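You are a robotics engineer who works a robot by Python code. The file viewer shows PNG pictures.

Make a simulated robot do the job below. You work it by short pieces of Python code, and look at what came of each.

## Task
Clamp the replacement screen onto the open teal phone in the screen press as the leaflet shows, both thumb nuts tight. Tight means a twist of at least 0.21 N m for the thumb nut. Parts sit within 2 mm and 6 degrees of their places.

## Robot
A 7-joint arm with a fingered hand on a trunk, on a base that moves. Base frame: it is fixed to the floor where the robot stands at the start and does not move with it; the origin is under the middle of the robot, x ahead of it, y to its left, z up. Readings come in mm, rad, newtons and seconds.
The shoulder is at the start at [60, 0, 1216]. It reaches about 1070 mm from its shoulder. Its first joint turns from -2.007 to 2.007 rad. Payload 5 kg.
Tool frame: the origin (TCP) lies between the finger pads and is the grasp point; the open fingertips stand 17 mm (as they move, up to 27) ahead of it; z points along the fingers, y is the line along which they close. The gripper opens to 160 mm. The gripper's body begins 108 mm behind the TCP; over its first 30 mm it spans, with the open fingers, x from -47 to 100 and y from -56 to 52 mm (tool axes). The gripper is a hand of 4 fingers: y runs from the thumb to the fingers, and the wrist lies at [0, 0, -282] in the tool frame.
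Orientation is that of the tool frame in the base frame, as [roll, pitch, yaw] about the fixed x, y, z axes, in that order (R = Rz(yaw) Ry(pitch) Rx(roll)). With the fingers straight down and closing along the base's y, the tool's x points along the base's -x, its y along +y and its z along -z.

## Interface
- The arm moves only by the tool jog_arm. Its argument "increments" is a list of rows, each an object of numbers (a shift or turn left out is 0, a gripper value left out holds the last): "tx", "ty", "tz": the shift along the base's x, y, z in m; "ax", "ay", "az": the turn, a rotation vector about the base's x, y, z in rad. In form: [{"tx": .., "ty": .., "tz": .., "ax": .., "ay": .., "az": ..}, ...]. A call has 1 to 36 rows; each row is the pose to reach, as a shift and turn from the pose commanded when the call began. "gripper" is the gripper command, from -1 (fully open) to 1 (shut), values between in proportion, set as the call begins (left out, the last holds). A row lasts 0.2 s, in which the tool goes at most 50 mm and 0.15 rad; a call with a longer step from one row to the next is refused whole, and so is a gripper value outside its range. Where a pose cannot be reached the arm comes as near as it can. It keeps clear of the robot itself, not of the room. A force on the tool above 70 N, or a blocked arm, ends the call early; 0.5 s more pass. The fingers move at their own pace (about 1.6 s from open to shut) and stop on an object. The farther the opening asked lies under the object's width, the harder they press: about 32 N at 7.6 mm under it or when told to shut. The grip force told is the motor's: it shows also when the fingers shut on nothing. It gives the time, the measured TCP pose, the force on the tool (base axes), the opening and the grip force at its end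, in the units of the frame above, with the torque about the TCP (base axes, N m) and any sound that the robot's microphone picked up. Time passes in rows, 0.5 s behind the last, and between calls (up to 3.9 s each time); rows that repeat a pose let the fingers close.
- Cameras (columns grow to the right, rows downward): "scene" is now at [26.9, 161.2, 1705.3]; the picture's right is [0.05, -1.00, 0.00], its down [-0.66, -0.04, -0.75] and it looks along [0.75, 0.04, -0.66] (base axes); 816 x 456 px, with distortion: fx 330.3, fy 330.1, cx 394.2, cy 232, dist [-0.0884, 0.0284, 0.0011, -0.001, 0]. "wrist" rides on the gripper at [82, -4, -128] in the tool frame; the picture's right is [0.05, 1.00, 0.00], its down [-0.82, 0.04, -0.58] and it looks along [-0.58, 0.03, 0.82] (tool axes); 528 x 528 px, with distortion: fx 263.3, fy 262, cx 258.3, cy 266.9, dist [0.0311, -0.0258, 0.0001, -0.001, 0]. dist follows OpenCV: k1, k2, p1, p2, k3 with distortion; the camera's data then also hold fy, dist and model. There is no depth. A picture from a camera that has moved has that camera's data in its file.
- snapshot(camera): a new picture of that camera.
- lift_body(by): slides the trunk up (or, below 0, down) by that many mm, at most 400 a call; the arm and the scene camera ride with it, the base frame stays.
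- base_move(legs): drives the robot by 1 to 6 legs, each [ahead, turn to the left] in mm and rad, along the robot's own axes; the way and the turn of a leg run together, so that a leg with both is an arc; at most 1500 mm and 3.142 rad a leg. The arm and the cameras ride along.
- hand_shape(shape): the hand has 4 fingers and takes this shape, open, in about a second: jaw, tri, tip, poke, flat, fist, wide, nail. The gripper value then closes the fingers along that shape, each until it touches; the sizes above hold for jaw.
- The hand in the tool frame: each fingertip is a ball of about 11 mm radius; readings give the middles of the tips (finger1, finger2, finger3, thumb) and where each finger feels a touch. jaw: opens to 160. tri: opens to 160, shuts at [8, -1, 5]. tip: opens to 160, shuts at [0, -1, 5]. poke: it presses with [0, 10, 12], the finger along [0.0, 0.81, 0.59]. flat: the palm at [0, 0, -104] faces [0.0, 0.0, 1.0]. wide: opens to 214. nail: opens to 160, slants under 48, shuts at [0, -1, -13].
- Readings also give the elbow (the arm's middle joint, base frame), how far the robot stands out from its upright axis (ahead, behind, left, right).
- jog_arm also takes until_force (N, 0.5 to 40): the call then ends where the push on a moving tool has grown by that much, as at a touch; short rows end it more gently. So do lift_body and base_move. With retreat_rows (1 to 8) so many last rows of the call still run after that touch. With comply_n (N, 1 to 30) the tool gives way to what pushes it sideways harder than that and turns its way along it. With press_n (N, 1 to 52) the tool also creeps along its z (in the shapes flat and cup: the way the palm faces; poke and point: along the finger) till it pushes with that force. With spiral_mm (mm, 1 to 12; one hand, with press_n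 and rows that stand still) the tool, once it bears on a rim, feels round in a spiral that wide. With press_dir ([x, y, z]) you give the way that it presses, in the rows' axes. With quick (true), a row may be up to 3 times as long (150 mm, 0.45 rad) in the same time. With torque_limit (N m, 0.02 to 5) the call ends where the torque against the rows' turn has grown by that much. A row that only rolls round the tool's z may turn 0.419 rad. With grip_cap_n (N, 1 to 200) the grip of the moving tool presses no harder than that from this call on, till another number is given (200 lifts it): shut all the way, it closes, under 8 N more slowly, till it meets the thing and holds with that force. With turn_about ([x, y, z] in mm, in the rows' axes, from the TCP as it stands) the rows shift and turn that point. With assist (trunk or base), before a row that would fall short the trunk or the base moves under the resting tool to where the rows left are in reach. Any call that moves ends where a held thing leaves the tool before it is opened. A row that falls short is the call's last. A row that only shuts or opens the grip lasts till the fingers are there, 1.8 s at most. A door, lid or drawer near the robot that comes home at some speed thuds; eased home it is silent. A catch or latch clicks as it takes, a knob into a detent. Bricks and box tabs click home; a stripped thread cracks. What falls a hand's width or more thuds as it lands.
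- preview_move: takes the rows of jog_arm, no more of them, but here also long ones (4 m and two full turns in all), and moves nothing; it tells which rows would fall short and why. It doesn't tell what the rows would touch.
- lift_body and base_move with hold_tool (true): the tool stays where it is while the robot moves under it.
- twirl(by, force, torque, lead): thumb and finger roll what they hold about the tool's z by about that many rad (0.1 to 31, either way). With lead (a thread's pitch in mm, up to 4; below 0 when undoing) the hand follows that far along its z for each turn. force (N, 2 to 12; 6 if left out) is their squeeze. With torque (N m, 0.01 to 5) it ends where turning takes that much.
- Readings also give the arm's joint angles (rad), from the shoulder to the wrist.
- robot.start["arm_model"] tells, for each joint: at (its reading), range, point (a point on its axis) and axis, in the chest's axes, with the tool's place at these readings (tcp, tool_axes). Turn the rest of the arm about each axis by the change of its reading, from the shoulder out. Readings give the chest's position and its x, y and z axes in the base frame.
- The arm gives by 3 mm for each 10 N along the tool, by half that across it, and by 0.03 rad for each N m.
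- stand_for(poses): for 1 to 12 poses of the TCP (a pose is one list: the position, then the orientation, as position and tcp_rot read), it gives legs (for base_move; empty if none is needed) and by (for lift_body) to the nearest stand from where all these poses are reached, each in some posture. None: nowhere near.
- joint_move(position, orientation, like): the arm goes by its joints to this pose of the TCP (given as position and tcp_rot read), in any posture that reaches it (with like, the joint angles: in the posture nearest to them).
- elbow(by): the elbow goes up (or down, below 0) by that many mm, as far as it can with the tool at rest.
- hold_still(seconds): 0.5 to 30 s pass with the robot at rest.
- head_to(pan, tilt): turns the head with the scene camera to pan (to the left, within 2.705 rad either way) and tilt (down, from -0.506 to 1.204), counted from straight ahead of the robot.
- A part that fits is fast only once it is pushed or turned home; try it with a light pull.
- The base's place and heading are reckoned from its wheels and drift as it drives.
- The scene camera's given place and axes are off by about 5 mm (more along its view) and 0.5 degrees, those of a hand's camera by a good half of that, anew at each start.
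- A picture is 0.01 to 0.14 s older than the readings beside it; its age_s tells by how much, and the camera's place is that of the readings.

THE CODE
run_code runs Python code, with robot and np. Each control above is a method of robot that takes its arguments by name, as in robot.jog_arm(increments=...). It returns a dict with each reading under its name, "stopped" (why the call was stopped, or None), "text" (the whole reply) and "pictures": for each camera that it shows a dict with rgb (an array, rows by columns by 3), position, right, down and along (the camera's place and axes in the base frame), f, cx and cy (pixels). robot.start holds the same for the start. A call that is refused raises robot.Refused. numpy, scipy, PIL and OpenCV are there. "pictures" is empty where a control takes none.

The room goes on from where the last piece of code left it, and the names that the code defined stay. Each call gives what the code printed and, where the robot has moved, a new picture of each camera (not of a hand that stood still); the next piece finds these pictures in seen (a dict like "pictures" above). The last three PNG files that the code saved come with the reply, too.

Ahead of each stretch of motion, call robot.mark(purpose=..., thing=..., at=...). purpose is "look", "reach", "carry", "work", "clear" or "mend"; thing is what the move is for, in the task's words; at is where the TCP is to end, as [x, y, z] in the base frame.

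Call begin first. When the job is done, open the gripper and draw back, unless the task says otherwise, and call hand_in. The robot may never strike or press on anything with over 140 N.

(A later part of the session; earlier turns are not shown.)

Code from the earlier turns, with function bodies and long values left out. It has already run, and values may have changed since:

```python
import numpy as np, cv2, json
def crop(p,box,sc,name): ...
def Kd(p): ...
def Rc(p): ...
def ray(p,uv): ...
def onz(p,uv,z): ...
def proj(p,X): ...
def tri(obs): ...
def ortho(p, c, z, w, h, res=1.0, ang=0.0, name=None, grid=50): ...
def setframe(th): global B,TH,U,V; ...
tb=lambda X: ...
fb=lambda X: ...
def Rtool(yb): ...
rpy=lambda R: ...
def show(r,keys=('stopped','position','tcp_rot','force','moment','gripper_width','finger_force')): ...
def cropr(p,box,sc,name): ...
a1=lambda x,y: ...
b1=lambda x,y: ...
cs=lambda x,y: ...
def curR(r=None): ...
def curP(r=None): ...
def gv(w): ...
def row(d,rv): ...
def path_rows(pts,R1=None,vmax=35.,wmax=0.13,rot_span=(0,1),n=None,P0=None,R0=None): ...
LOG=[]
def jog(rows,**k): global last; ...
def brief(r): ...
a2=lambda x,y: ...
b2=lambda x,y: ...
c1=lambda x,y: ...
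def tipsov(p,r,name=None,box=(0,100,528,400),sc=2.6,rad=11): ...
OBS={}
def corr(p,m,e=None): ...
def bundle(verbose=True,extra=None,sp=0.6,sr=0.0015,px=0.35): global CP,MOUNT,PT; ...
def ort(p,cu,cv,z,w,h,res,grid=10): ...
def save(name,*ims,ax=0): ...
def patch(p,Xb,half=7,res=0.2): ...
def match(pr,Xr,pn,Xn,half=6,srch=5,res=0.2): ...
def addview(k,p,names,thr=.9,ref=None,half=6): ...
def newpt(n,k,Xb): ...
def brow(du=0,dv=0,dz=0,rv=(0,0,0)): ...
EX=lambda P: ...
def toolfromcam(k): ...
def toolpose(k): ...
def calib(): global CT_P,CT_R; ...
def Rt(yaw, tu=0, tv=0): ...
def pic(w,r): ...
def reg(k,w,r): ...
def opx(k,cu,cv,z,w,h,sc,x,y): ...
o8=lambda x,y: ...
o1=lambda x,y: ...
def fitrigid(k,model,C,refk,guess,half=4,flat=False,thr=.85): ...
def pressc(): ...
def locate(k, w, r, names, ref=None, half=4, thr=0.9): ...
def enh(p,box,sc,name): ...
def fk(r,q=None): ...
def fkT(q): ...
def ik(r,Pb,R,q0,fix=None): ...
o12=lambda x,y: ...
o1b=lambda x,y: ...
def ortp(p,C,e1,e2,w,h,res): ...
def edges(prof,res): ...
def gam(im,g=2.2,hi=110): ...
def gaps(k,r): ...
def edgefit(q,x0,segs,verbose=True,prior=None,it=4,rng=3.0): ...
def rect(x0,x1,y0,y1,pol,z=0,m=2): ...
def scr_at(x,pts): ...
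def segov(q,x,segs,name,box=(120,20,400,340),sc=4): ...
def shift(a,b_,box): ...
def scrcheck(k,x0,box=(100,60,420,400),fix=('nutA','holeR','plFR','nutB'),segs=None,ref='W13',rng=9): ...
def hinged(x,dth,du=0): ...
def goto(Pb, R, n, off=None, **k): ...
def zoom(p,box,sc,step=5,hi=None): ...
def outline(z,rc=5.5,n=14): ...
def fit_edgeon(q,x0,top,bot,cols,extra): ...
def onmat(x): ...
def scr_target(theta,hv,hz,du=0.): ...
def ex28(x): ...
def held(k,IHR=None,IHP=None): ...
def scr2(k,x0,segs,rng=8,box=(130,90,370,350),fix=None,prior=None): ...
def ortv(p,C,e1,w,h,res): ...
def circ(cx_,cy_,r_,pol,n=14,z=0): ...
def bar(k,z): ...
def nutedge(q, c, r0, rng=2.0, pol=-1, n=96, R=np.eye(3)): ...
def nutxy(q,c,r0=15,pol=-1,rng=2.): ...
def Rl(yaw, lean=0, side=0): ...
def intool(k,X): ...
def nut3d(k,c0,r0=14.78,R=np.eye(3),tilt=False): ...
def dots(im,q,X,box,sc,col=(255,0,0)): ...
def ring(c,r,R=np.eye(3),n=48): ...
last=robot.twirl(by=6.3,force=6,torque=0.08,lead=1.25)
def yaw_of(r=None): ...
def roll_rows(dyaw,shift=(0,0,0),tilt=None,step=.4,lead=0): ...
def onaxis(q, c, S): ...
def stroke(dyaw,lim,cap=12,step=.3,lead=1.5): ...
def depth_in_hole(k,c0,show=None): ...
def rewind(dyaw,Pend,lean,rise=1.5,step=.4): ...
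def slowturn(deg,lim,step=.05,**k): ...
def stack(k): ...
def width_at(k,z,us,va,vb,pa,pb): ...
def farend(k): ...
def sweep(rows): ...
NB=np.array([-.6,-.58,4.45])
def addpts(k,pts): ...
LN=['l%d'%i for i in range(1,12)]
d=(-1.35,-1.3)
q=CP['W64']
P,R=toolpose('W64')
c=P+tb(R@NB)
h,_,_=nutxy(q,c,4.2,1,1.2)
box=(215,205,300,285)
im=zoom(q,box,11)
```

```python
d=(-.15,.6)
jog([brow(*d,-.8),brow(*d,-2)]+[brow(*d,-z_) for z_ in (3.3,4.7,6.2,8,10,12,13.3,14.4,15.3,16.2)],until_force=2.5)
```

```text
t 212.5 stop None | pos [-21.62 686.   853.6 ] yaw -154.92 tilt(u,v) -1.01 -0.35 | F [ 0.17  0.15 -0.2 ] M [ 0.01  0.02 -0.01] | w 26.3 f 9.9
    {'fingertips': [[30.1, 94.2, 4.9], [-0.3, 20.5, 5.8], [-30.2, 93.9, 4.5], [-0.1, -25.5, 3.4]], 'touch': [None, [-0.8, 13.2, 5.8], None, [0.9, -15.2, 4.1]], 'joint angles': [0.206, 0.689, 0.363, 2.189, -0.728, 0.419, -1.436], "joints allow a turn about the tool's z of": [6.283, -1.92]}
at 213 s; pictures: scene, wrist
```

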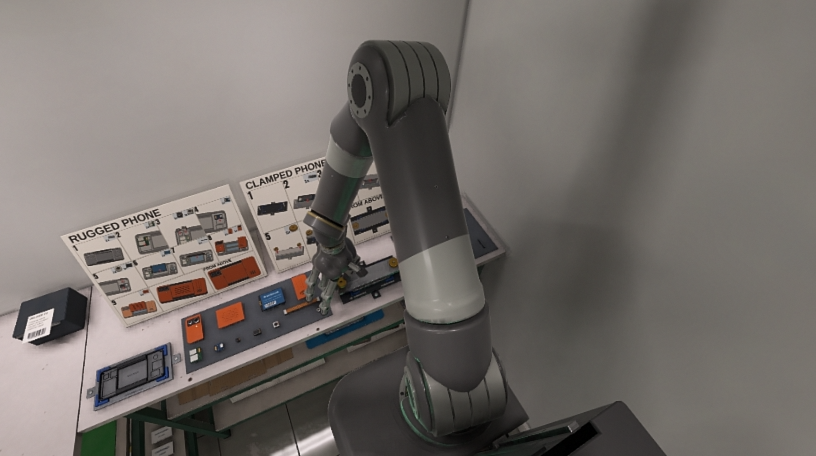

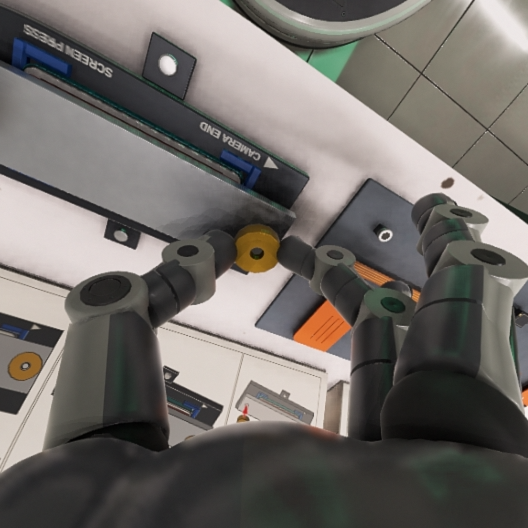

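```python
locate('W65',seen['wrist'],last,LN,'W63',thr=.9)
P,R=toolpose('W65');c=P+tb(R@NB);print(c)
im=depth_in_hole('W65',c,1);save('a.png',im)
```

```text
W65 ['l1', 'l2', 'l3', 'l4', 'l5', 'l6', 'l7', 'l10', 'l11'] shift [ 0.47 -0.54 -0.14] rms 0.27 TCP [-21.35 685.34 853.58] read [-21.62 686.   853.6 ]
[-21.16 686.1  849.12]
W65 nut [-21.97 688.38 844.63] tool [-2.99 -0.89  8.94] hole [-22.53 688.81 844.63] 4.42 tip - top -3.70
at 213 s; pictures: a.png
```

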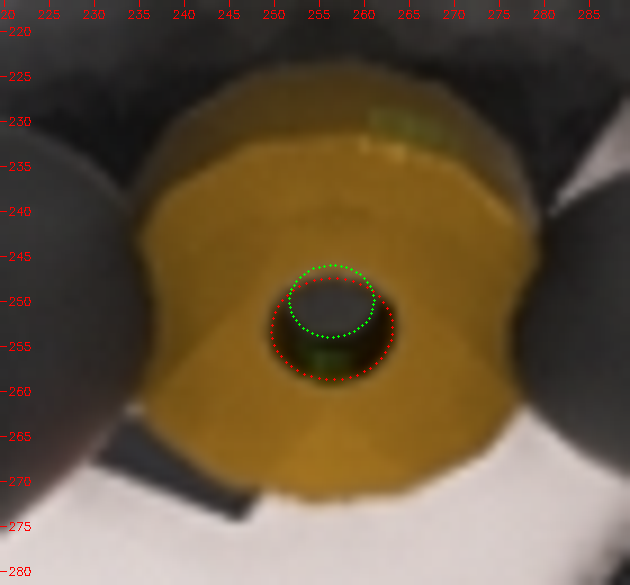

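```python
robot.mark(purpose='work',thing='thumb nut',at=list(map(float,fb([-21.1,685.6,849]))))
def vstroke(dyaw,lim,cap,step=.3,lead=1.25,dz=0):
    A=np.radians(dyaw)
    for st in (step,.145):
        ang=[.05,.17];rest=A-.17-.09;n=int(np.ceil(rest/st));ang+=list(.17+rest*np.arange(1,n+1)/n)+[A]
        rows=[row([0,0,dz-lead*a/(2*np.pi)],[0,0,-a]) for a in ang]
        try: return jog(rows,gripper=gv(10),grip_cap_n=cap,torque_limit=lim)
        except robot.Refused as ex: print('refused',ex)
print(robot.preview_move(increments=[row([0,0,-1],[0,0,-a]) for a in np.radians([75,150,225,295])])['text'][:300])
vstroke(290,.1,12,dz=-.6)
```

```text
every row is in reach
fingertips at the last pose, as now bent (base frame): [[550.0, 218.0, 849.0], [606.0, 273.0, 846.0], [527.0, 273.0, 849.0], [649.0, 291.0, 849.0]]
t 216.9 stop None | pos [-21.62 685.46 852.  ] yaw -85.37 tilt(u,v) -0.09 -1.02 | F [1.86 1.61 3.1 ] M [0.   0.   0.06] | w 23.5 f 12.0
    {'fingertips': [[30.1, 94.2, 4.9], [-0.5, 22.1, 6.4], [-30.2, 93.9, 4.5], [0.4, -24.6, 4.3]], 'touch': [None, [-1.6, 13.9, 5.6], None, [0.7, -14.3, 3.8]], 'joint angles': [-0.812, 0.857, -0.766, 2.173, 0.946, 0.728, 2.073], "joints allow a turn about the tool's z of": [1.222, -6.283]}
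at 217 s; pictures: scene, wrist
```

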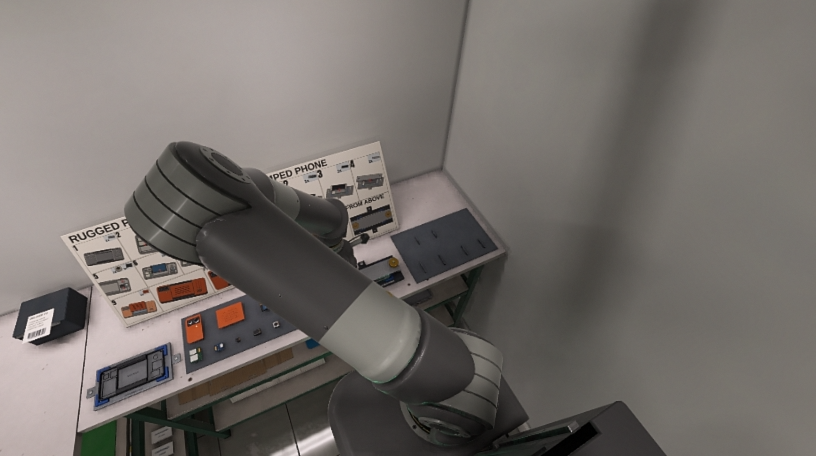

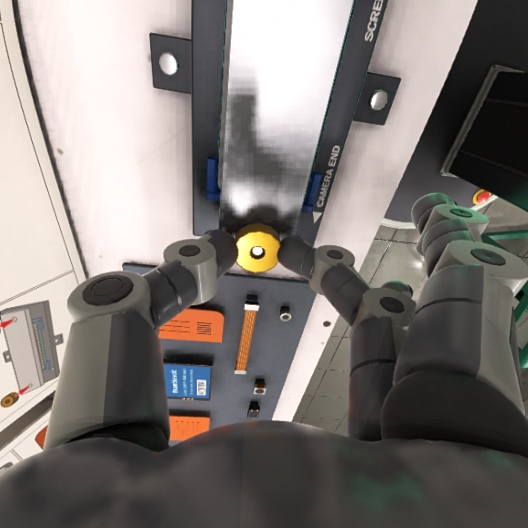

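```python
reg('W66',seen['wrist'],last);P,R=toolpose('W66')
save('a.png',zoom(CP['W66'],(222,218,292,283),9))
jog([brow()],gripper=gv(40))
P=(tb(LOG[-1]['position'])+tb(LOG[-2]['position']))/2;print(P)
rows=rewind(225-yaw_of(),tb(curP())+(np.array([-21.5,685.4,850.8])-P),0.,rise=0)
print(robot.preview_move(increments=rows)['text'][:100])
jog(rows)
```

```text
t 219.2 stop None | pos [-21.55 685.65 852.2 ] yaw -85.59 tilt(u,v) -0.08 -1.25 | F [ 0.55 -0.23 -0.9 ] M [-0.01  0.02  0.01] | w 39.6 f 0.1
    {'mean force': [-0.02, -0.22, 0.51], 'fingertips': [[29.6, 123.7, -13.9], [0.0, 29.5, 5.8], [-30.0, 124.8, -14.5], [0.5, -32.9, 4.3]], 'joint angles': [-0.813, 0.859, -0.768, 2.171, 0.944, 0.73, 2.077], "joints allow a turn about the tool's z of": [1.222, -6.283]}
[-21.58 685.55 852.1 ]
every row is in reach
fingertips at the last pose, as now bent (base frame): [[499.0, 300.0, 864.0],
t 223.3 stop None | pos [-22.23 684.52 850.1 ] yaw -134.13 tilt(u,v) 0.02 -0.06 | F [ 0.45  0.03 -0.3 ] M [-0.02 -0.04 -0.02] | w 39.9 f 0.0
    {'fingertips': [[30.5, 121.7, -12.6], [0.0, 29.5, 5.8], [-30.0, 124.8, -14.5], [0.5, -32.9, 4.3]], 'joint angles': [0.213, 0.702, 0.386, 2.19, -0.834, 0.436, -1.695], "joints allow a turn about the tool's z of": [6.283, -1.571]}
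at 223 s; pictures: scene, wrist, a.png
```

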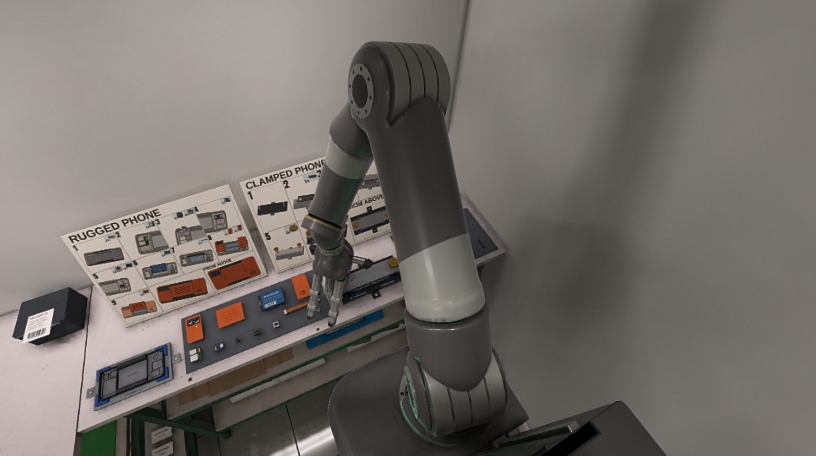

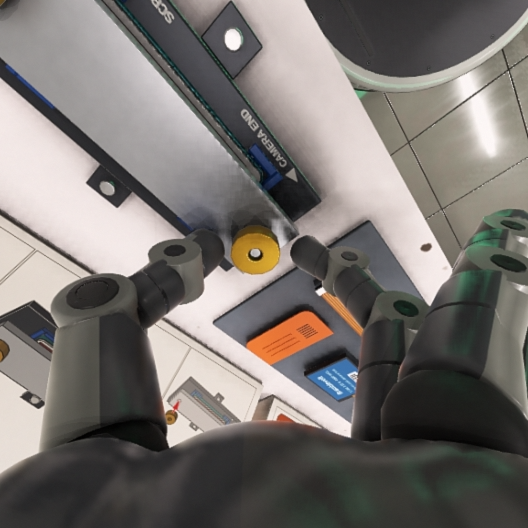

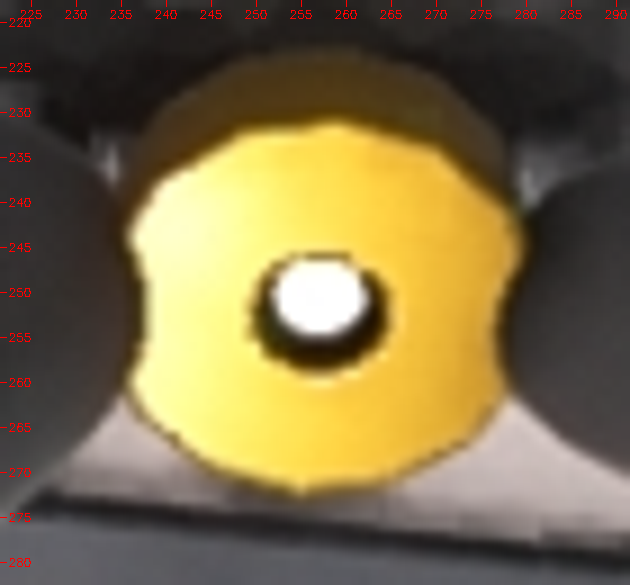

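```python
def check(k,names=LN,ref='W63',S='studL',show=True):
    locate(k,seen['wrist'],last,names,ref,thr=.88)
    P,R=toolpose(k);im=depth_in_hole(k,np.r_[PT[S][:2],847],1)
    d=np.r_[PT[S][:2]-P[:2],0]-tb(R@np.array([0,-.5,0]));d[2]=0
    print('TCP',P.round(2),'shift to centre',d.round(2))
    if show: save('a.png',im)
    return P,d
P,d=check('W67')
```

```text
W67 ['l1', 'l2', 'l3', 'l4', 'l5', 'l7', 'l10'] shift [0.61 0.09 0.26] rms 0.31 TCP [-22.03 684.44 850.73] read [-22.23 684.52 850.1 ]
W67 nut [-23.03 687.54 843.81] tool [-2.89 -1.53  6.91] hole [-23.15 687.63 843.81] 4.6 tip - top -1.75
TCP [-22.03 684.44 850.73] shift to centre [0.59 0.79 0.  ]
at 223 s; pictures: a.png
```

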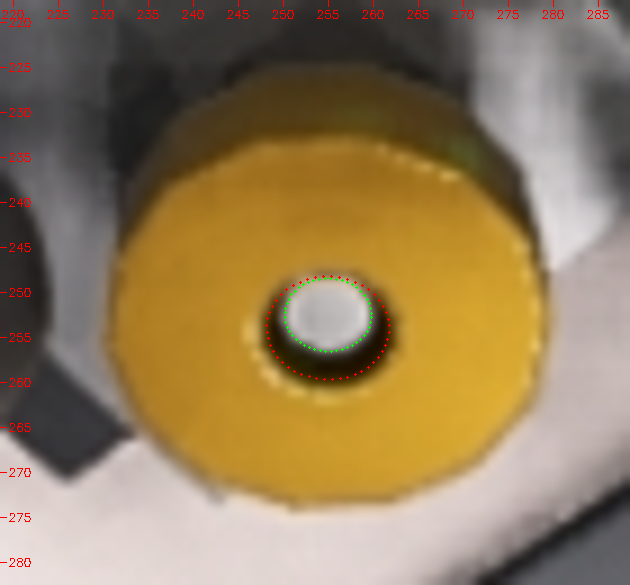

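```python
jog([brow(d[0],d[1],0)]*2,gripper=gv(10),grip_cap_n=14)
vstroke(320,.1,14,step=.33,lead=.9)
if not last['stopped']:
    jog([brow()],gripper=gv(40))
    jog(rewind(225-yaw_of(),tb(curP()),0.,rise=.5))
```

```text
t 224.2 stop None | pos [-21.88 685.89 849.6 ] yaw -134.13 tilt(u,v) -0.06 -0.15 | F [-2.18 -0.29  0.2 ] M [0.04 0.03 0.05] | w 25.5 f 13.8
    {'fingertips': [[30.8, 118.9, -9.7], [0.7, 22.8, 6.1], [-30.0, 120.4, -9.9], [-0.4, -24.7, 3.9]], 'touch': [None, [-0.7, 14.1, 6.1], None, [1.3, -14.6, 4.3]], 'joint angles': [0.216, 0.705, 0.387, 2.187, -0.834, 0.438, -1.698], "joints allow a turn about the tool's z of": [6.283, -1.571]}
t 229.3 stop None | pos [-21.88 685.89 849.4 ] yaw -94.13 tilt(u,v) 0.11 -0.10 | F [-0.03 -3.23  0.7 ] M [-0.04 -0.02  0.05] | w 24.0 f 14.4
    {'fingertips': [[30.1, 95.2, 3.2], [0.1, 20.5, 6.2], [-30.1, 93.4, 3.4], [-0.2, -23.2, 3.9]], 'touch': [None, [-1.5, 13.6, 5.6], None, [1.3, -14.4, 3.9]], 'joint angles': [-0.84, 0.878, -0.791, 2.185, 1.011, 0.726, 2.178], "joints allow a turn about the tool's z of": [1.047, -6.283]}
t 231.2 stop None | pos [-22.04 686.28 849.9 ] yaw -94.13 tilt(u,v) 0.12 0.02 | F [-0.7  0.4 -0.7] M [-0.02 -0.01 -0.02] | w 41.1 f 0.0
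    {'mean force': [-0.53, -0.25, -0.84], 'fingertips': [[30.4, 123.5, -14.6], [0.4, 31.3, 6.1], [-30.1, 121.9, -12.6], [0.2, -31.8, 4.6]], 'joint angles': [-0.841, 0.874, -0.792, 2.187, 1.011, 0.726, 2.178], "joints allow a turn about the tool's z of": [1.047, -6.283]}
t 235.2 stop None | pos [-20.47 686.93 849.1 ] yaw -135.27 tilt(u,v) 0.27 0.18 | F [-0.7 -0.9 -0.3] M [-0.02 -0.01  0.01] | w 41.2 f 0.1
    {'fingertips': [[30.0, 123.6, -13.4], [0.4, 31.3, 6.1], [-30.0, 123.3, -12.7], [0.2, -31.8, 4.6]], 'joint angles': [0.201, 0.703, 0.372, 2.189, -0.833, 0.428, -1.674], "joints allow a turn about the tool's z of": [6.283, -1.571]}
at 235 s; pictures: scene, wrist
```

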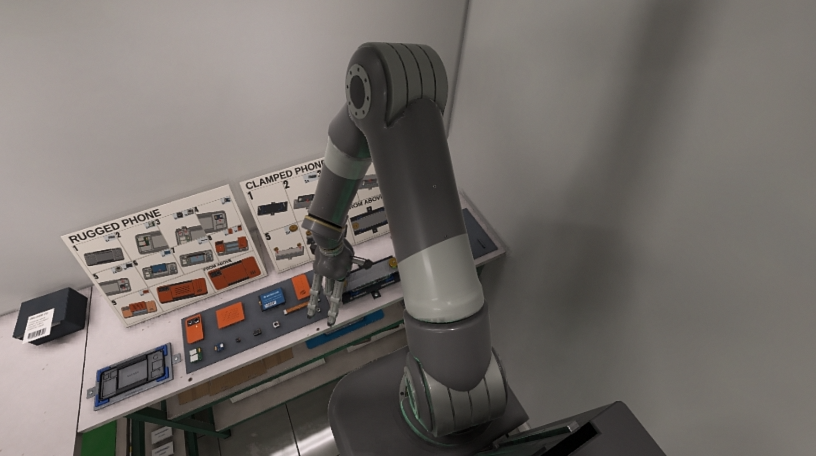

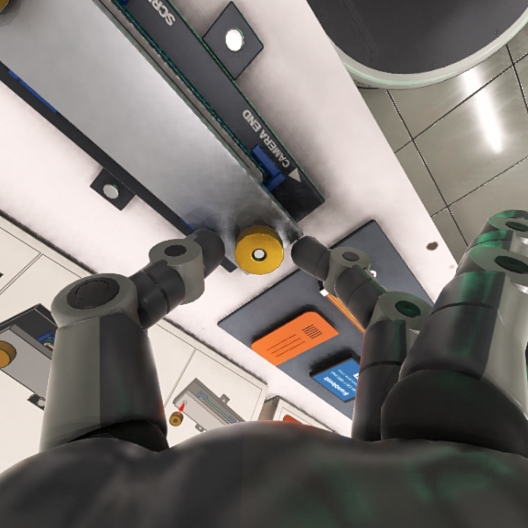

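```python
P,d=check('W68')
```

```text
W68 ['l1', 'l2', 'l3', 'l4', 'l5', 'l7', 'l10'] shift [ 0.28 -0.77 -0.02] rms 0.34 TCP [-20.45 686.06 849.58] read [-20.47 686.93 849.1 ]
W68 nut [-23.   687.52 842.74] tool [-2.84  0.81  6.82] hole [-23.22 687.73 842.74] 4.59 tip - top -0.80
TCP [-20.45 686.06 849.58] shift to centre [-0.98 -0.82  0.  ]
at 235 s; pictures: a.png
```

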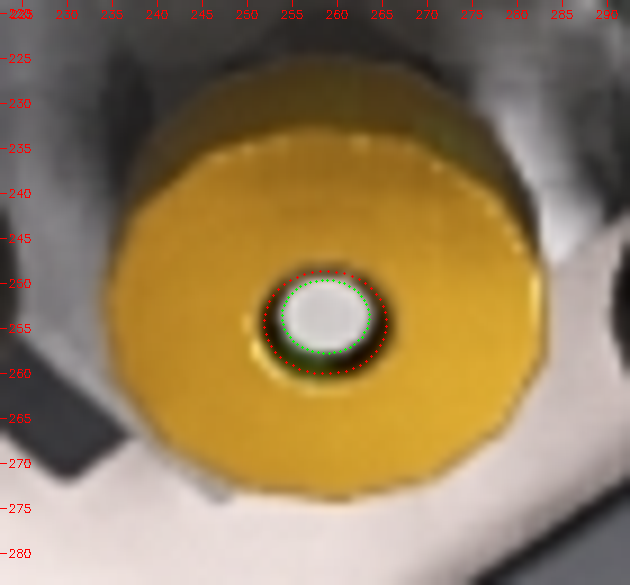

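```python
jog([brow(d[0]*.7,d[1]*.7,0)]*2,gripper=gv(10),grip_cap_n=16)
vstroke(320,.1,16,step=.3,lead=0)
if not last['stopped']:
    jog([brow()],gripper=gv(40))
    jog(rewind(215-yaw_of(),tb(curP()),0.,rise=.5))
```

```text
t 236.7 stop None | pos [-20.5  686.08 847.4 ] yaw -135.39 tilt(u,v) 0.27 0.18 | F [0.  0.  0.9] M [ 0.01 -0.01  0.01] | w 25.1 f 16.9
    {'fingertips': [[29.7, 103.9, 0.7], [0.0, 21.6, 4.9], [-29.8, 103.0, 0.8], [0.1, -23.2, 3.1]], 'touch': [None, [-1.3, 14.5, 4.6], None, [0.8, -14.1, 4.3]], 'joint angles': [0.199, 0.703, 0.37, 2.189, -0.833, 0.426, -1.669], "joints allow a turn about the tool's z of": [6.283, -1.571]}
t 241.3 stop None | pos [-20.77 686.73 847.3 ] yaw -95.57 tilt(u,v) -0.22 0.06 | F [ 4.28  0.4  -0.3 ] M [-0.01 -0.05  0.05] | w 24.2 f 15.7
    {'fingertips': [[29.5, 95.2, 5.2], [0.1, 21.4, 5.5], [-30.2, 101.9, 1.9], [-0.5, -22.8, 4.1]], 'touch': [None, [-0.8, 13.8, 5.8], None, [1.1, -13.9, 4.2]], 'joint angles': [-0.84, 0.878, -0.791, 2.187, 1.025, 0.73, 2.187], "joints allow a turn about the tool's z of": [1.047, -6.283]}
t 243.6 stop None | pos [-21.51 685.74 847.5 ] yaw -95.80 tilt(u,v) -0.17 -0.02 | F [ 0.41  0.48 -0.5 ] M [ 0.03 -0.    0.  ] | w 41.0 f 0.2
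    {'mean force': [0.11, -0.52, 0.38], 'fingertips': [[29.7, 123.3, -13.2], [-0.1, 31.4, 6.1], [-29.9, 118.7, -9.9], [0.8, -32.6, 4.1]], 'joint angles': [-0.836, 0.88, -0.791, 2.185, 1.025, 0.73, 2.19], "joints allow a turn about the tool's z of": [1.047, -6.283]}
t 247.6 stop None | pos [-21.66 685.91 849.5 ] yaw -144.44 tilt(u,v) 0.06 -0.24 | F [0.17 0.15 0.1 ] M [ 0.01 -0.02  0.03] | w 40.8 f 0.0
    {'fingertips': [[30.7, 121.6, -13.0], [-0.1, 31.4, 6.1], [-30.1, 125.7, -14.6], [0.8, -32.6, 4.1]], 'joint angles': [0.182, 0.696, 0.349, 2.185, -0.77, 0.426, -1.571], "joints allow a turn about the tool's z of": [6.283, -1.745]}
at 248 s; pictures: scene, wrist
```

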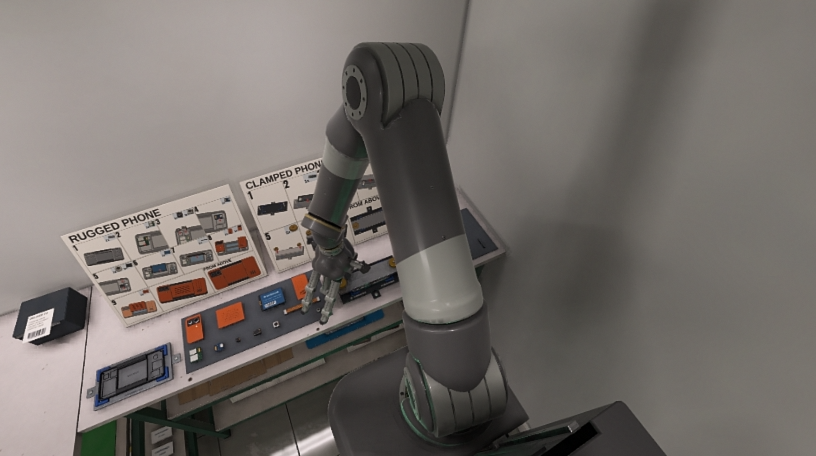

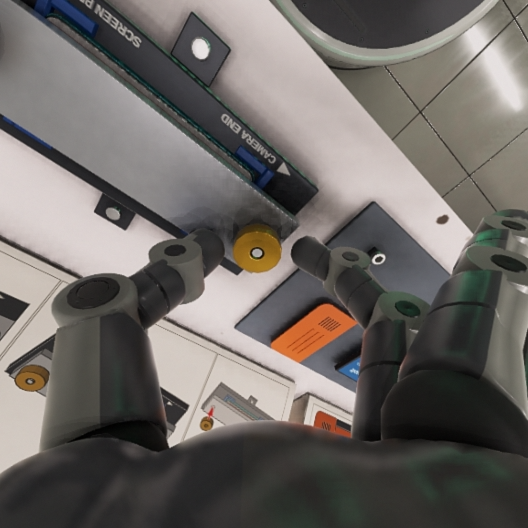

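```python
P,d=check('W69')
```

```text
W69 ['l1', 'l2', 'l3', 'l4', 'l5', 'l7', 'l9', 'l10', 'l11'] shift [ 0.56 -0.47  1.15] rms 0.31 TCP [-21.23 685.35 850.76] read [-21.66 685.91 849.5 ]
W69 nut [-22.19 687.73 842.28] tool [-2.52 -0.61  8.47] hole [-22.68 688.09 842.28] 4.47 tip - top -0.15
TCP [-21.23 685.35 850.76] shift to centre [-0.26 -0.06  0.  ]
at 248 s; pictures: a.png
```

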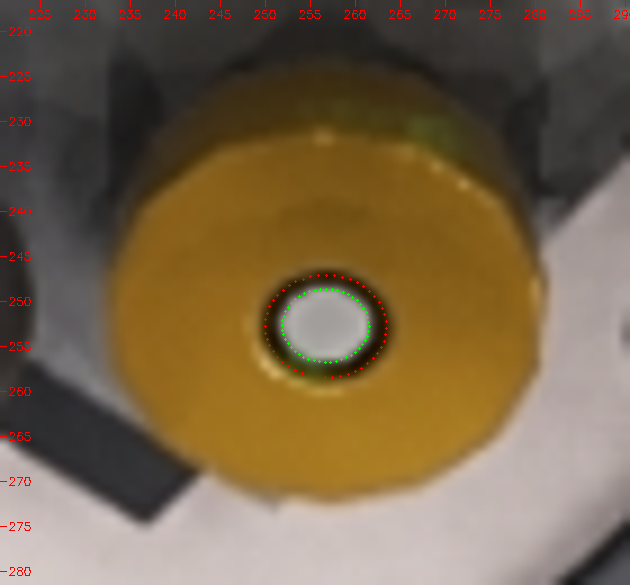

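```python
jog([brow(d[0],d[1],-1.7)]*2,gripper=gv(10),grip_cap_n=24)
vstroke(295,.11,24,step=.15,lead=0)
```

```text
t 248.5 stop None | pos [-21.78 685.09 847.2 ] yaw -144.50 tilt(u,v) 0.22 -0.05 | F [0.66 0.81 0.6 ] M [ 0.06 -0.02 -0.01] | w 25.1 f 23.8
    {'fingertips': [[30.2, 119.1, -9.2], [0.2, 20.5, 6.1], [-30.5, 119.7, -11.7], [0.1, -23.6, 4.0]], 'touch': [None, [-1.3, 13.8, 6.3], None, [0.8, -16.6, 6.9]], 'joint angles': [0.175, 0.698, 0.344, 2.183, -0.771, 0.421, -1.562], "joints allow a turn about the tool's z of": [6.283, -1.745]}
t 252.8 stop stopped in row 20: the torque grew by the amount asked; the commanded pose is now the measured one | pos [-19.84 685.05 848.2 ] yaw 72.48 tilt(u,v) -0.06 -0.20 | F [3.31 0.69 0.7 ] M [-0.06  0.    0.04] | w 24.4 f 23.5
    {'fingertips': [[30.7, 95.5, 4.8], [-0.8, 21.0, 5.6], [-29.4, 94.3, 4.6], [0.1, -23.6, 4.0]], 'touch': [None, [-0.2, 14.3, 6.0], None, [2.3, -18.5, 10.7]], 'joint angles': [-0.241, 0.67, -0.122, 2.187, 0.178, 0.349, 0.119], "joints allow a turn about the tool's z of": [4.014, -4.189], 'stopped in row 20': 'the torque grew by the amount asked; the commanded pose is now the measured one'}
at 253 s; pictures: scene, wrist
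```

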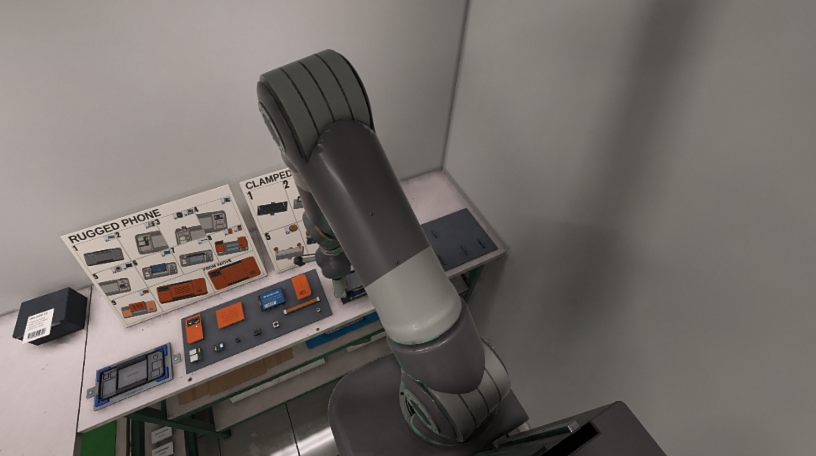

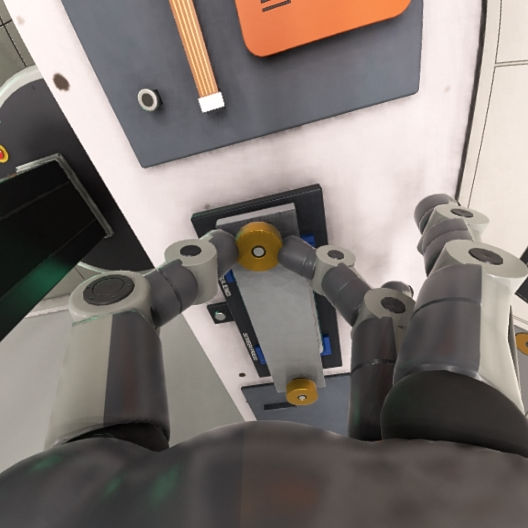

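```python
locate('W70',seen['wrist'],last,['prFL','prBL','prFR','prBR','stain','boltF'],None,thr=.85)
im=depth_in_hole('W70',np.r_[PT['studL'][:2],846],1)
q=CP['W70'];box=(266,355,336,420);im2=zoom(q,box,9)
dots(im2,q,ring(PT['studR'],3),box,9,(0,255,0))
save('a.png',im,im2,ax=1)
save('b.png',zoom(q,(185,175,345,285),7,10))
```

```text
W70 ['prFL', 'prBL', 'prFR', 'prBR', 'stain', 'boltF'] shift [ 2.52 -0.72  0.14] rms 0.92 TCP [-17.86 684.55 848.15] read [-19.84 685.05 848.2 ]
W70 nut [-18.86 684.98 843.91] tool [1.06 0.12 4.24] hole [-18.54 685.07 843.91] 4.33 tip - top 0.30
at 253 s; pictures: a.png, b.png
```

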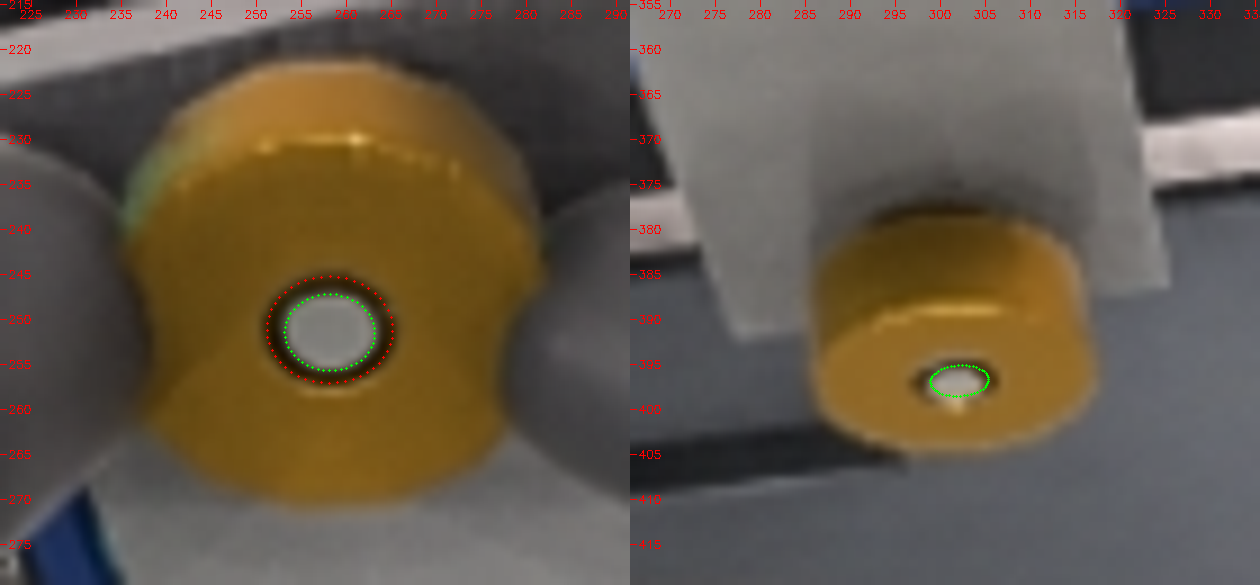

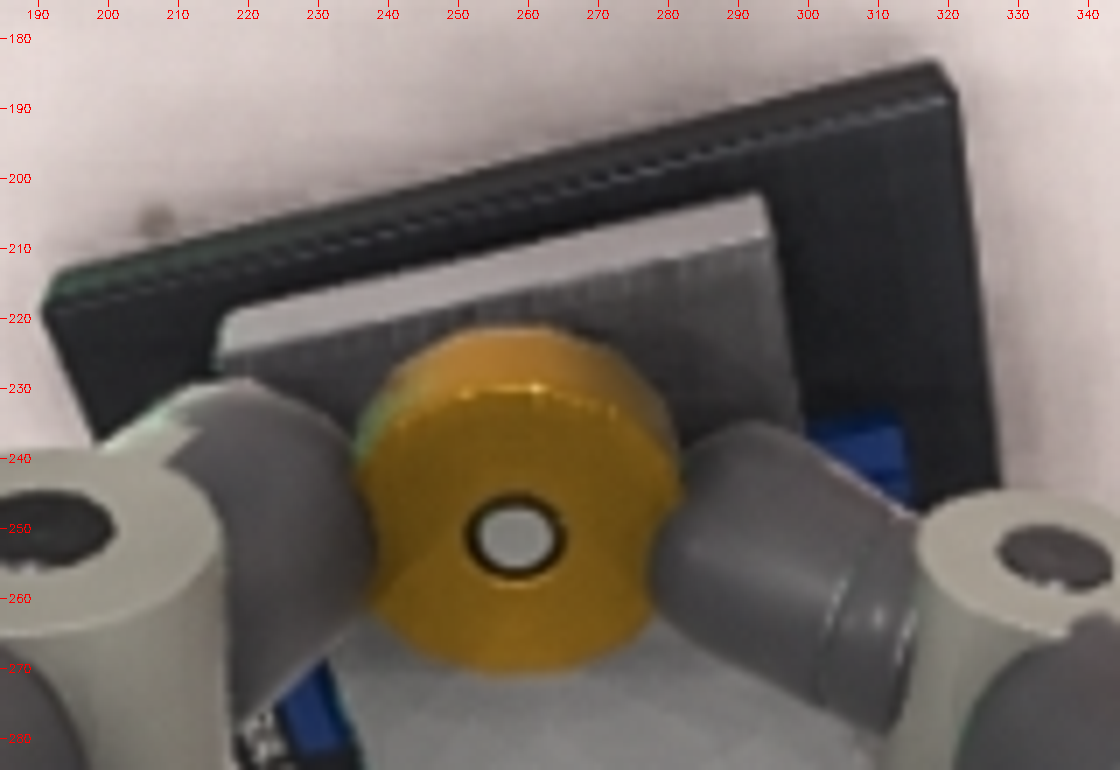

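```python
jog([brow(0,0,.3),brow(-.7,0,1.1)],gripper=gv(35))
jog([brow()],gripper=gv(10),grip_cap_n=28)
vstroke(165,.11,28,step=.1,lead=0)
```

```text
t 254.3 stop None | pos [-21.78 685.09 849.  ] yaw 72.25 tilt(u,v) -0.08 -0.07 | F [ 0.4 -0.6 -0.5] M [ 0.01 -0.    0.01] | w 34.7 f 0.1
    {'fingertips': [[30.1, 103.5, 2.0], [-0.3, 27.1, 6.2], [-29.5, 102.4, 0.0], [-0.1, -28.8, 4.7]], 'joint angles': [-0.246, 0.667, -0.124, 2.189, 0.178, 0.347, 0.122], "joints allow a turn about the tool's z of": [4.014, -4.189]}
t 255.4 stop None | pos [-21.7  685.28 848.6 ] yaw 72.25 tilt(u,v) -0.04 0.05 | F [0.19 0.46 0.3 ] M [ 0.03 -0.01 -0.01] | w 22.4 f 28.3
    {'mean force': [0.34, -0.05, 0.88], 'fingertips': [[29.9, 110.5, -3.4], [-0.1, 21.5, 6.7], [-30.4, 111.6, -4.5], [0.7, -23.1, 3.8]], 'touch': [None, [-0.1, 13.8, 5.6], None, [0.3, -13.9, 4.4]], 'joint angles': [-0.246, 0.667, -0.124, 2.189, 0.18, 0.346, 0.124], "joints allow a turn about the tool's z of": [4.014, -4.189]}
t 261.7 stop None | pos [-23.61 687.47 848.9 ] yaw -92.76 tilt(u,v) -0.01 -0.15 | F [-1.29  4.75 -0.9 ] M [-0.04  0.02  0.  ] | w 22.4 f 27.9
    {'fingertips': [[30.5, 94.3, 5.2], [-0.1, 21.5, 6.7], [-29.4, 95.0, 3.8], [0.7, -23.1, 3.8]], 'touch': [None, [-0.2, 14.8, 6.6], None, [-0.1, -14.0, 4.3]], 'joint angles': [-0.82, 0.864, -0.768, 2.187, 1.005, 0.707, 2.161], "joints allow a turn about the tool's z of": [1.047, -6.283]}
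at 262 s; pictures: scene, wrist
```

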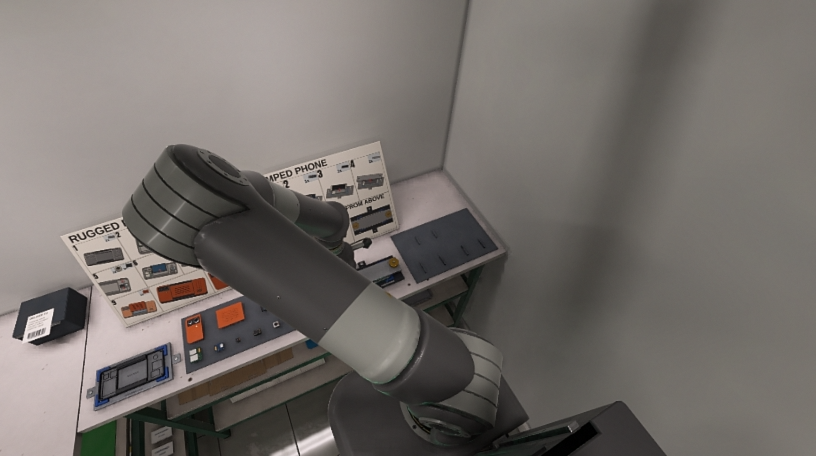

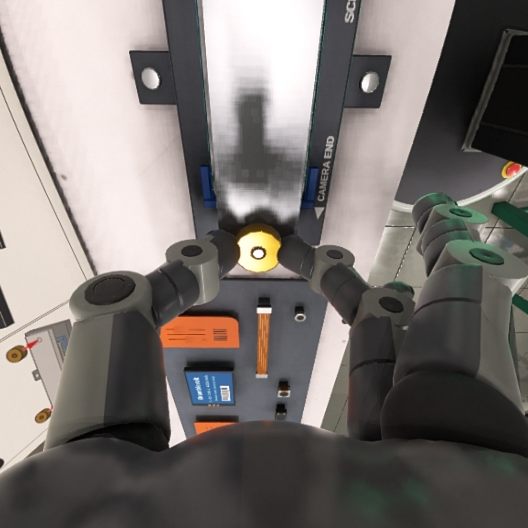

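```python
reg('W71',seen['wrist'],last)
jog([brow()],gripper=gv(40))
jog(rewind(205-yaw_of(),tb(curP())+[.8,-.8,0],0.,rise=.5))
```

```text
t 263.1 stop None | pos [-21.6  685.78 850.  ] yaw -92.64 tilt(u,v) -0.00 -0.09 | F [-0.15 -0.37 -0.2 ] M [-0.01  0.   -0.04] | w 39.0 f 0.1
    {'mean force': [0.73, 0.83, -0.97], 'fingertips': [[30.3, 122.5, -13.6], [0.3, 31.5, 7.7], [-29.8, 124.5, -13.6], [0.3, -32.7, 4.5]], 'joint angles': [-0.822, 0.862, -0.77, 2.189, 1.005, 0.705, 2.161], "joints allow a turn about the tool's z of": [1.047, -6.283]}
t 266.9 stop None | pos [-21.37 684.49 848.5 ] yaw -154.92 tilt(u,v) 0.29 0.01 | F [-0.11  0.26  1.1 ] M [ 0.03  0.01 -0.05] | w 39.0 f 0.1
    {'fingertips': [[29.8, 123.7, -15.5], [-0.2, 29.9, 5.5], [-29.9, 125.1, -14.4], [0.3, -32.7, 4.5]], 'joint angles': [0.148, 0.689, 0.312, 2.192, -0.731, 0.401, -1.405], "joints allow a turn about the tool's z of": [6.283, -1.92]}
at 267 s; pictures: scene, wrist
```

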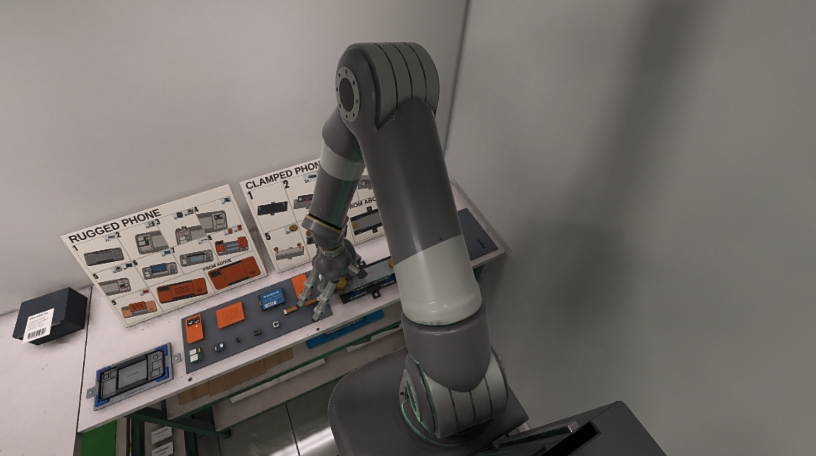

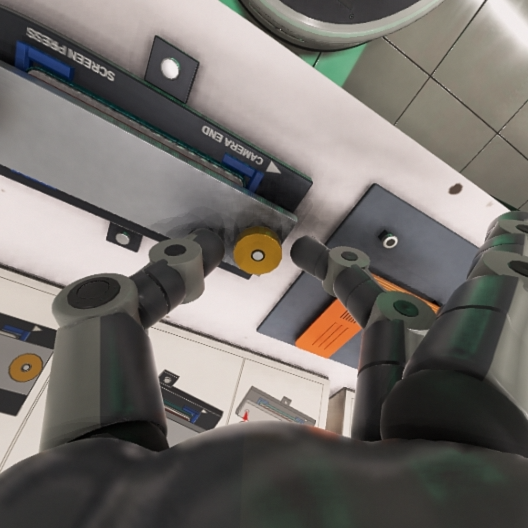

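```python
P,d=check('W72')
save('b.png',ort(CP['W65'],40,670,819.3,190,70,.14),ort(CP['W72'],40,670,819.3,190,70,.14))
```

```text
W72 ['l1', 'l2', 'l3', 'l4', 'l5', 'l6', 'l7', 'l10', 'l11'] shift [ 1.14 -0.29  0.67] rms 0.29 TCP [-20.26 684.42 849.37] read [-21.37 684.49 848.5 ]
W72 nut [-21.39 687.66 842.07] tool [-3.43 -0.32  7.3 ] hole [-22.01 688.01 842.07] 4.43 tip - top 0.55
TCP [-20.26 684.42 849.37] shift to centre [-1.28  0.96  0.  ]
at 267 s; pictures: a.png, b.png
```

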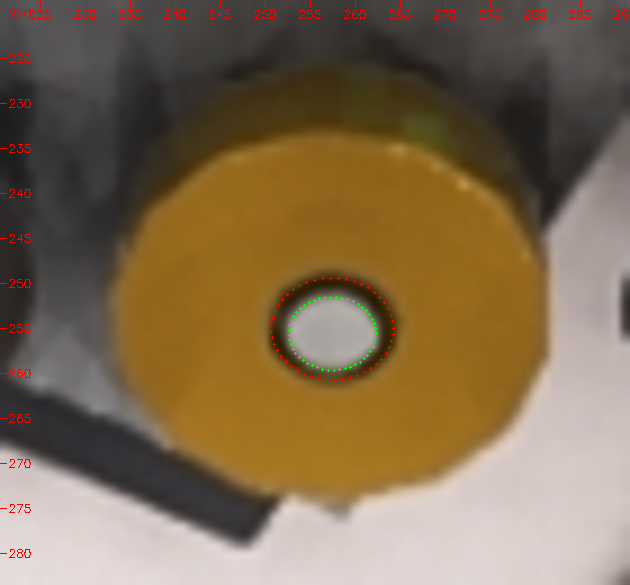

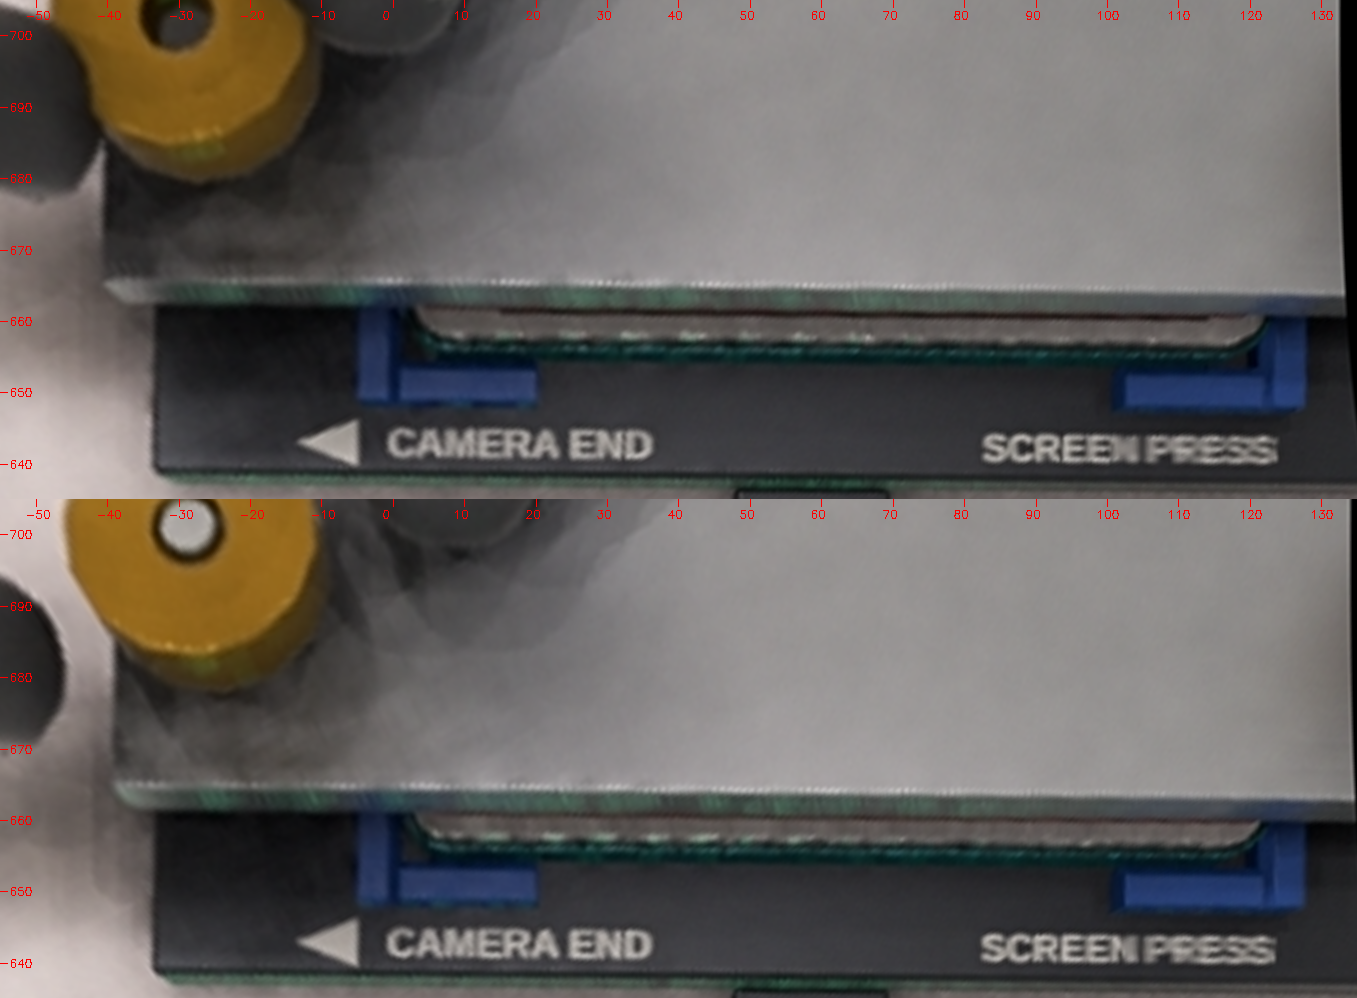

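```python
jog([brow(d[0]*.7,d[1]*.7,0)]*2,gripper=gv(10),grip_cap_n=28)
vstroke(290,.11,28,step=.15,lead=.3)
```

```text
t 267.8 stop None | pos [-21.87 684.59 848.1 ] yaw -155.04 tilt(u,v) 0.39 0.06 | F [ 1.41 -0.26 -0.2 ] M [-0.02 -0.04  0.01] | w 24.4 f 27.7
    {'fingertips': [[29.6, 119.3, -9.9], [0.1, 20.6, 6.1], [-29.8, 119.8, -11.1], [0.1, -25.3, 3.8]], 'touch': [None, [-2.3, 13.2, 5.4], None, [0.6, -15.9, 5.7]], 'joint angles': [0.143, 0.689, 0.311, 2.19, -0.731, 0.401, -1.4], "joints allow a turn about the tool's z of": [6.283, -1.92]}
t 273.6 stop stopped in row 26: the torque grew by the amount asked; the commanded pose is now the measured one | pos [-21.87 686.97 847.3 ] yaw 2.92 tilt(u,v) 0.02 0.35 | F [-0.83  0.34  0.6 ] M [-0.02 -0.08  0.04] | w 23.7 f 28.1
    {'fingertips': [[29.8, 95.7, 4.1], [0.1, 20.6, 6.1], [-29.6, 94.5, 4.8], [-0.1, -24.1, 3.5]], 'touch': [None, [-1.3, 15.5, 6.9], None, [2.2, -15.0, 3.7]], 'joint angles': [-0.49, 0.709, -0.391, 2.189, 0.639, 0.429, 0.895], "joints allow a turn about the tool's z of": [2.793, -5.411], 'stopped in row 26': 'the torque grew by the amount asked; the commanded pose is now the measured one'}
at 274 s; pictures: scene, wrist
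```

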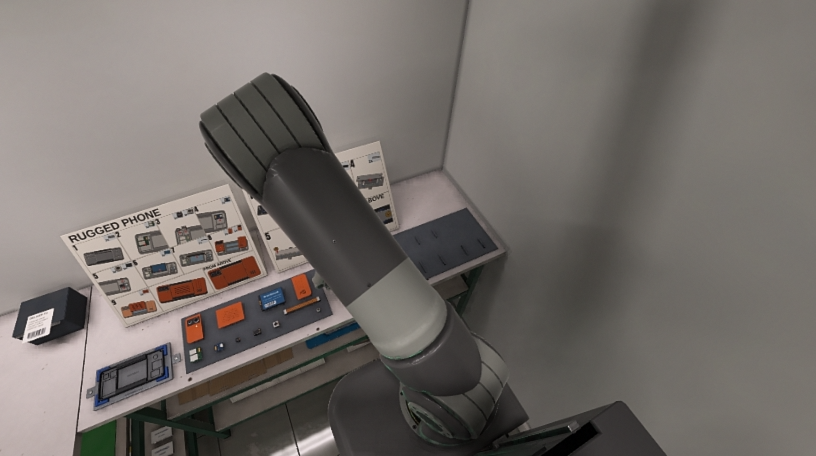

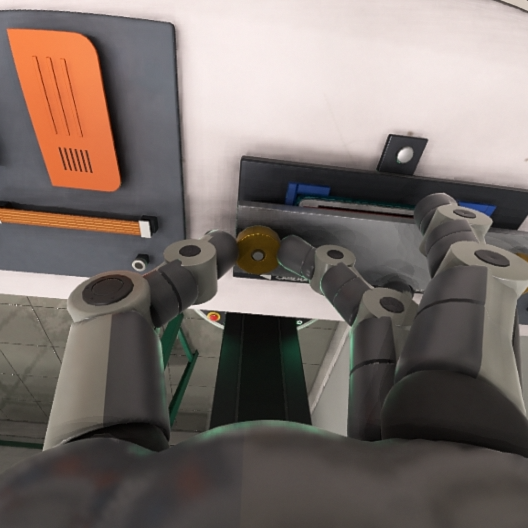

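```python
locate('W73',seen['wrist'],last,['prFL','prBL','gBL','arrow'],None,thr=.8)
im=depth_in_hole('W73',np.r_[PT['studL'][:2],845],1)
save('a.png',im)
save('b.png',zoom(CP['W73'],(220,145,440,300),6,10,hi=200))
```

```text
W73 ['prFL', 'prBL', 'gBL'] shift [ 0.44 -0.94  0.19] rms 0.99 TCP [-21.28 686.03 848.  ] read [-21.87 686.97 847.3 ]
W73 nut [-21.39 684.77 844.25] tool [-1.27 -0.18  3.75] hole [-21.14 684.57 844.25] 4.39 tip - top 0.85
at 274 s; pictures: a.png, b.png
```

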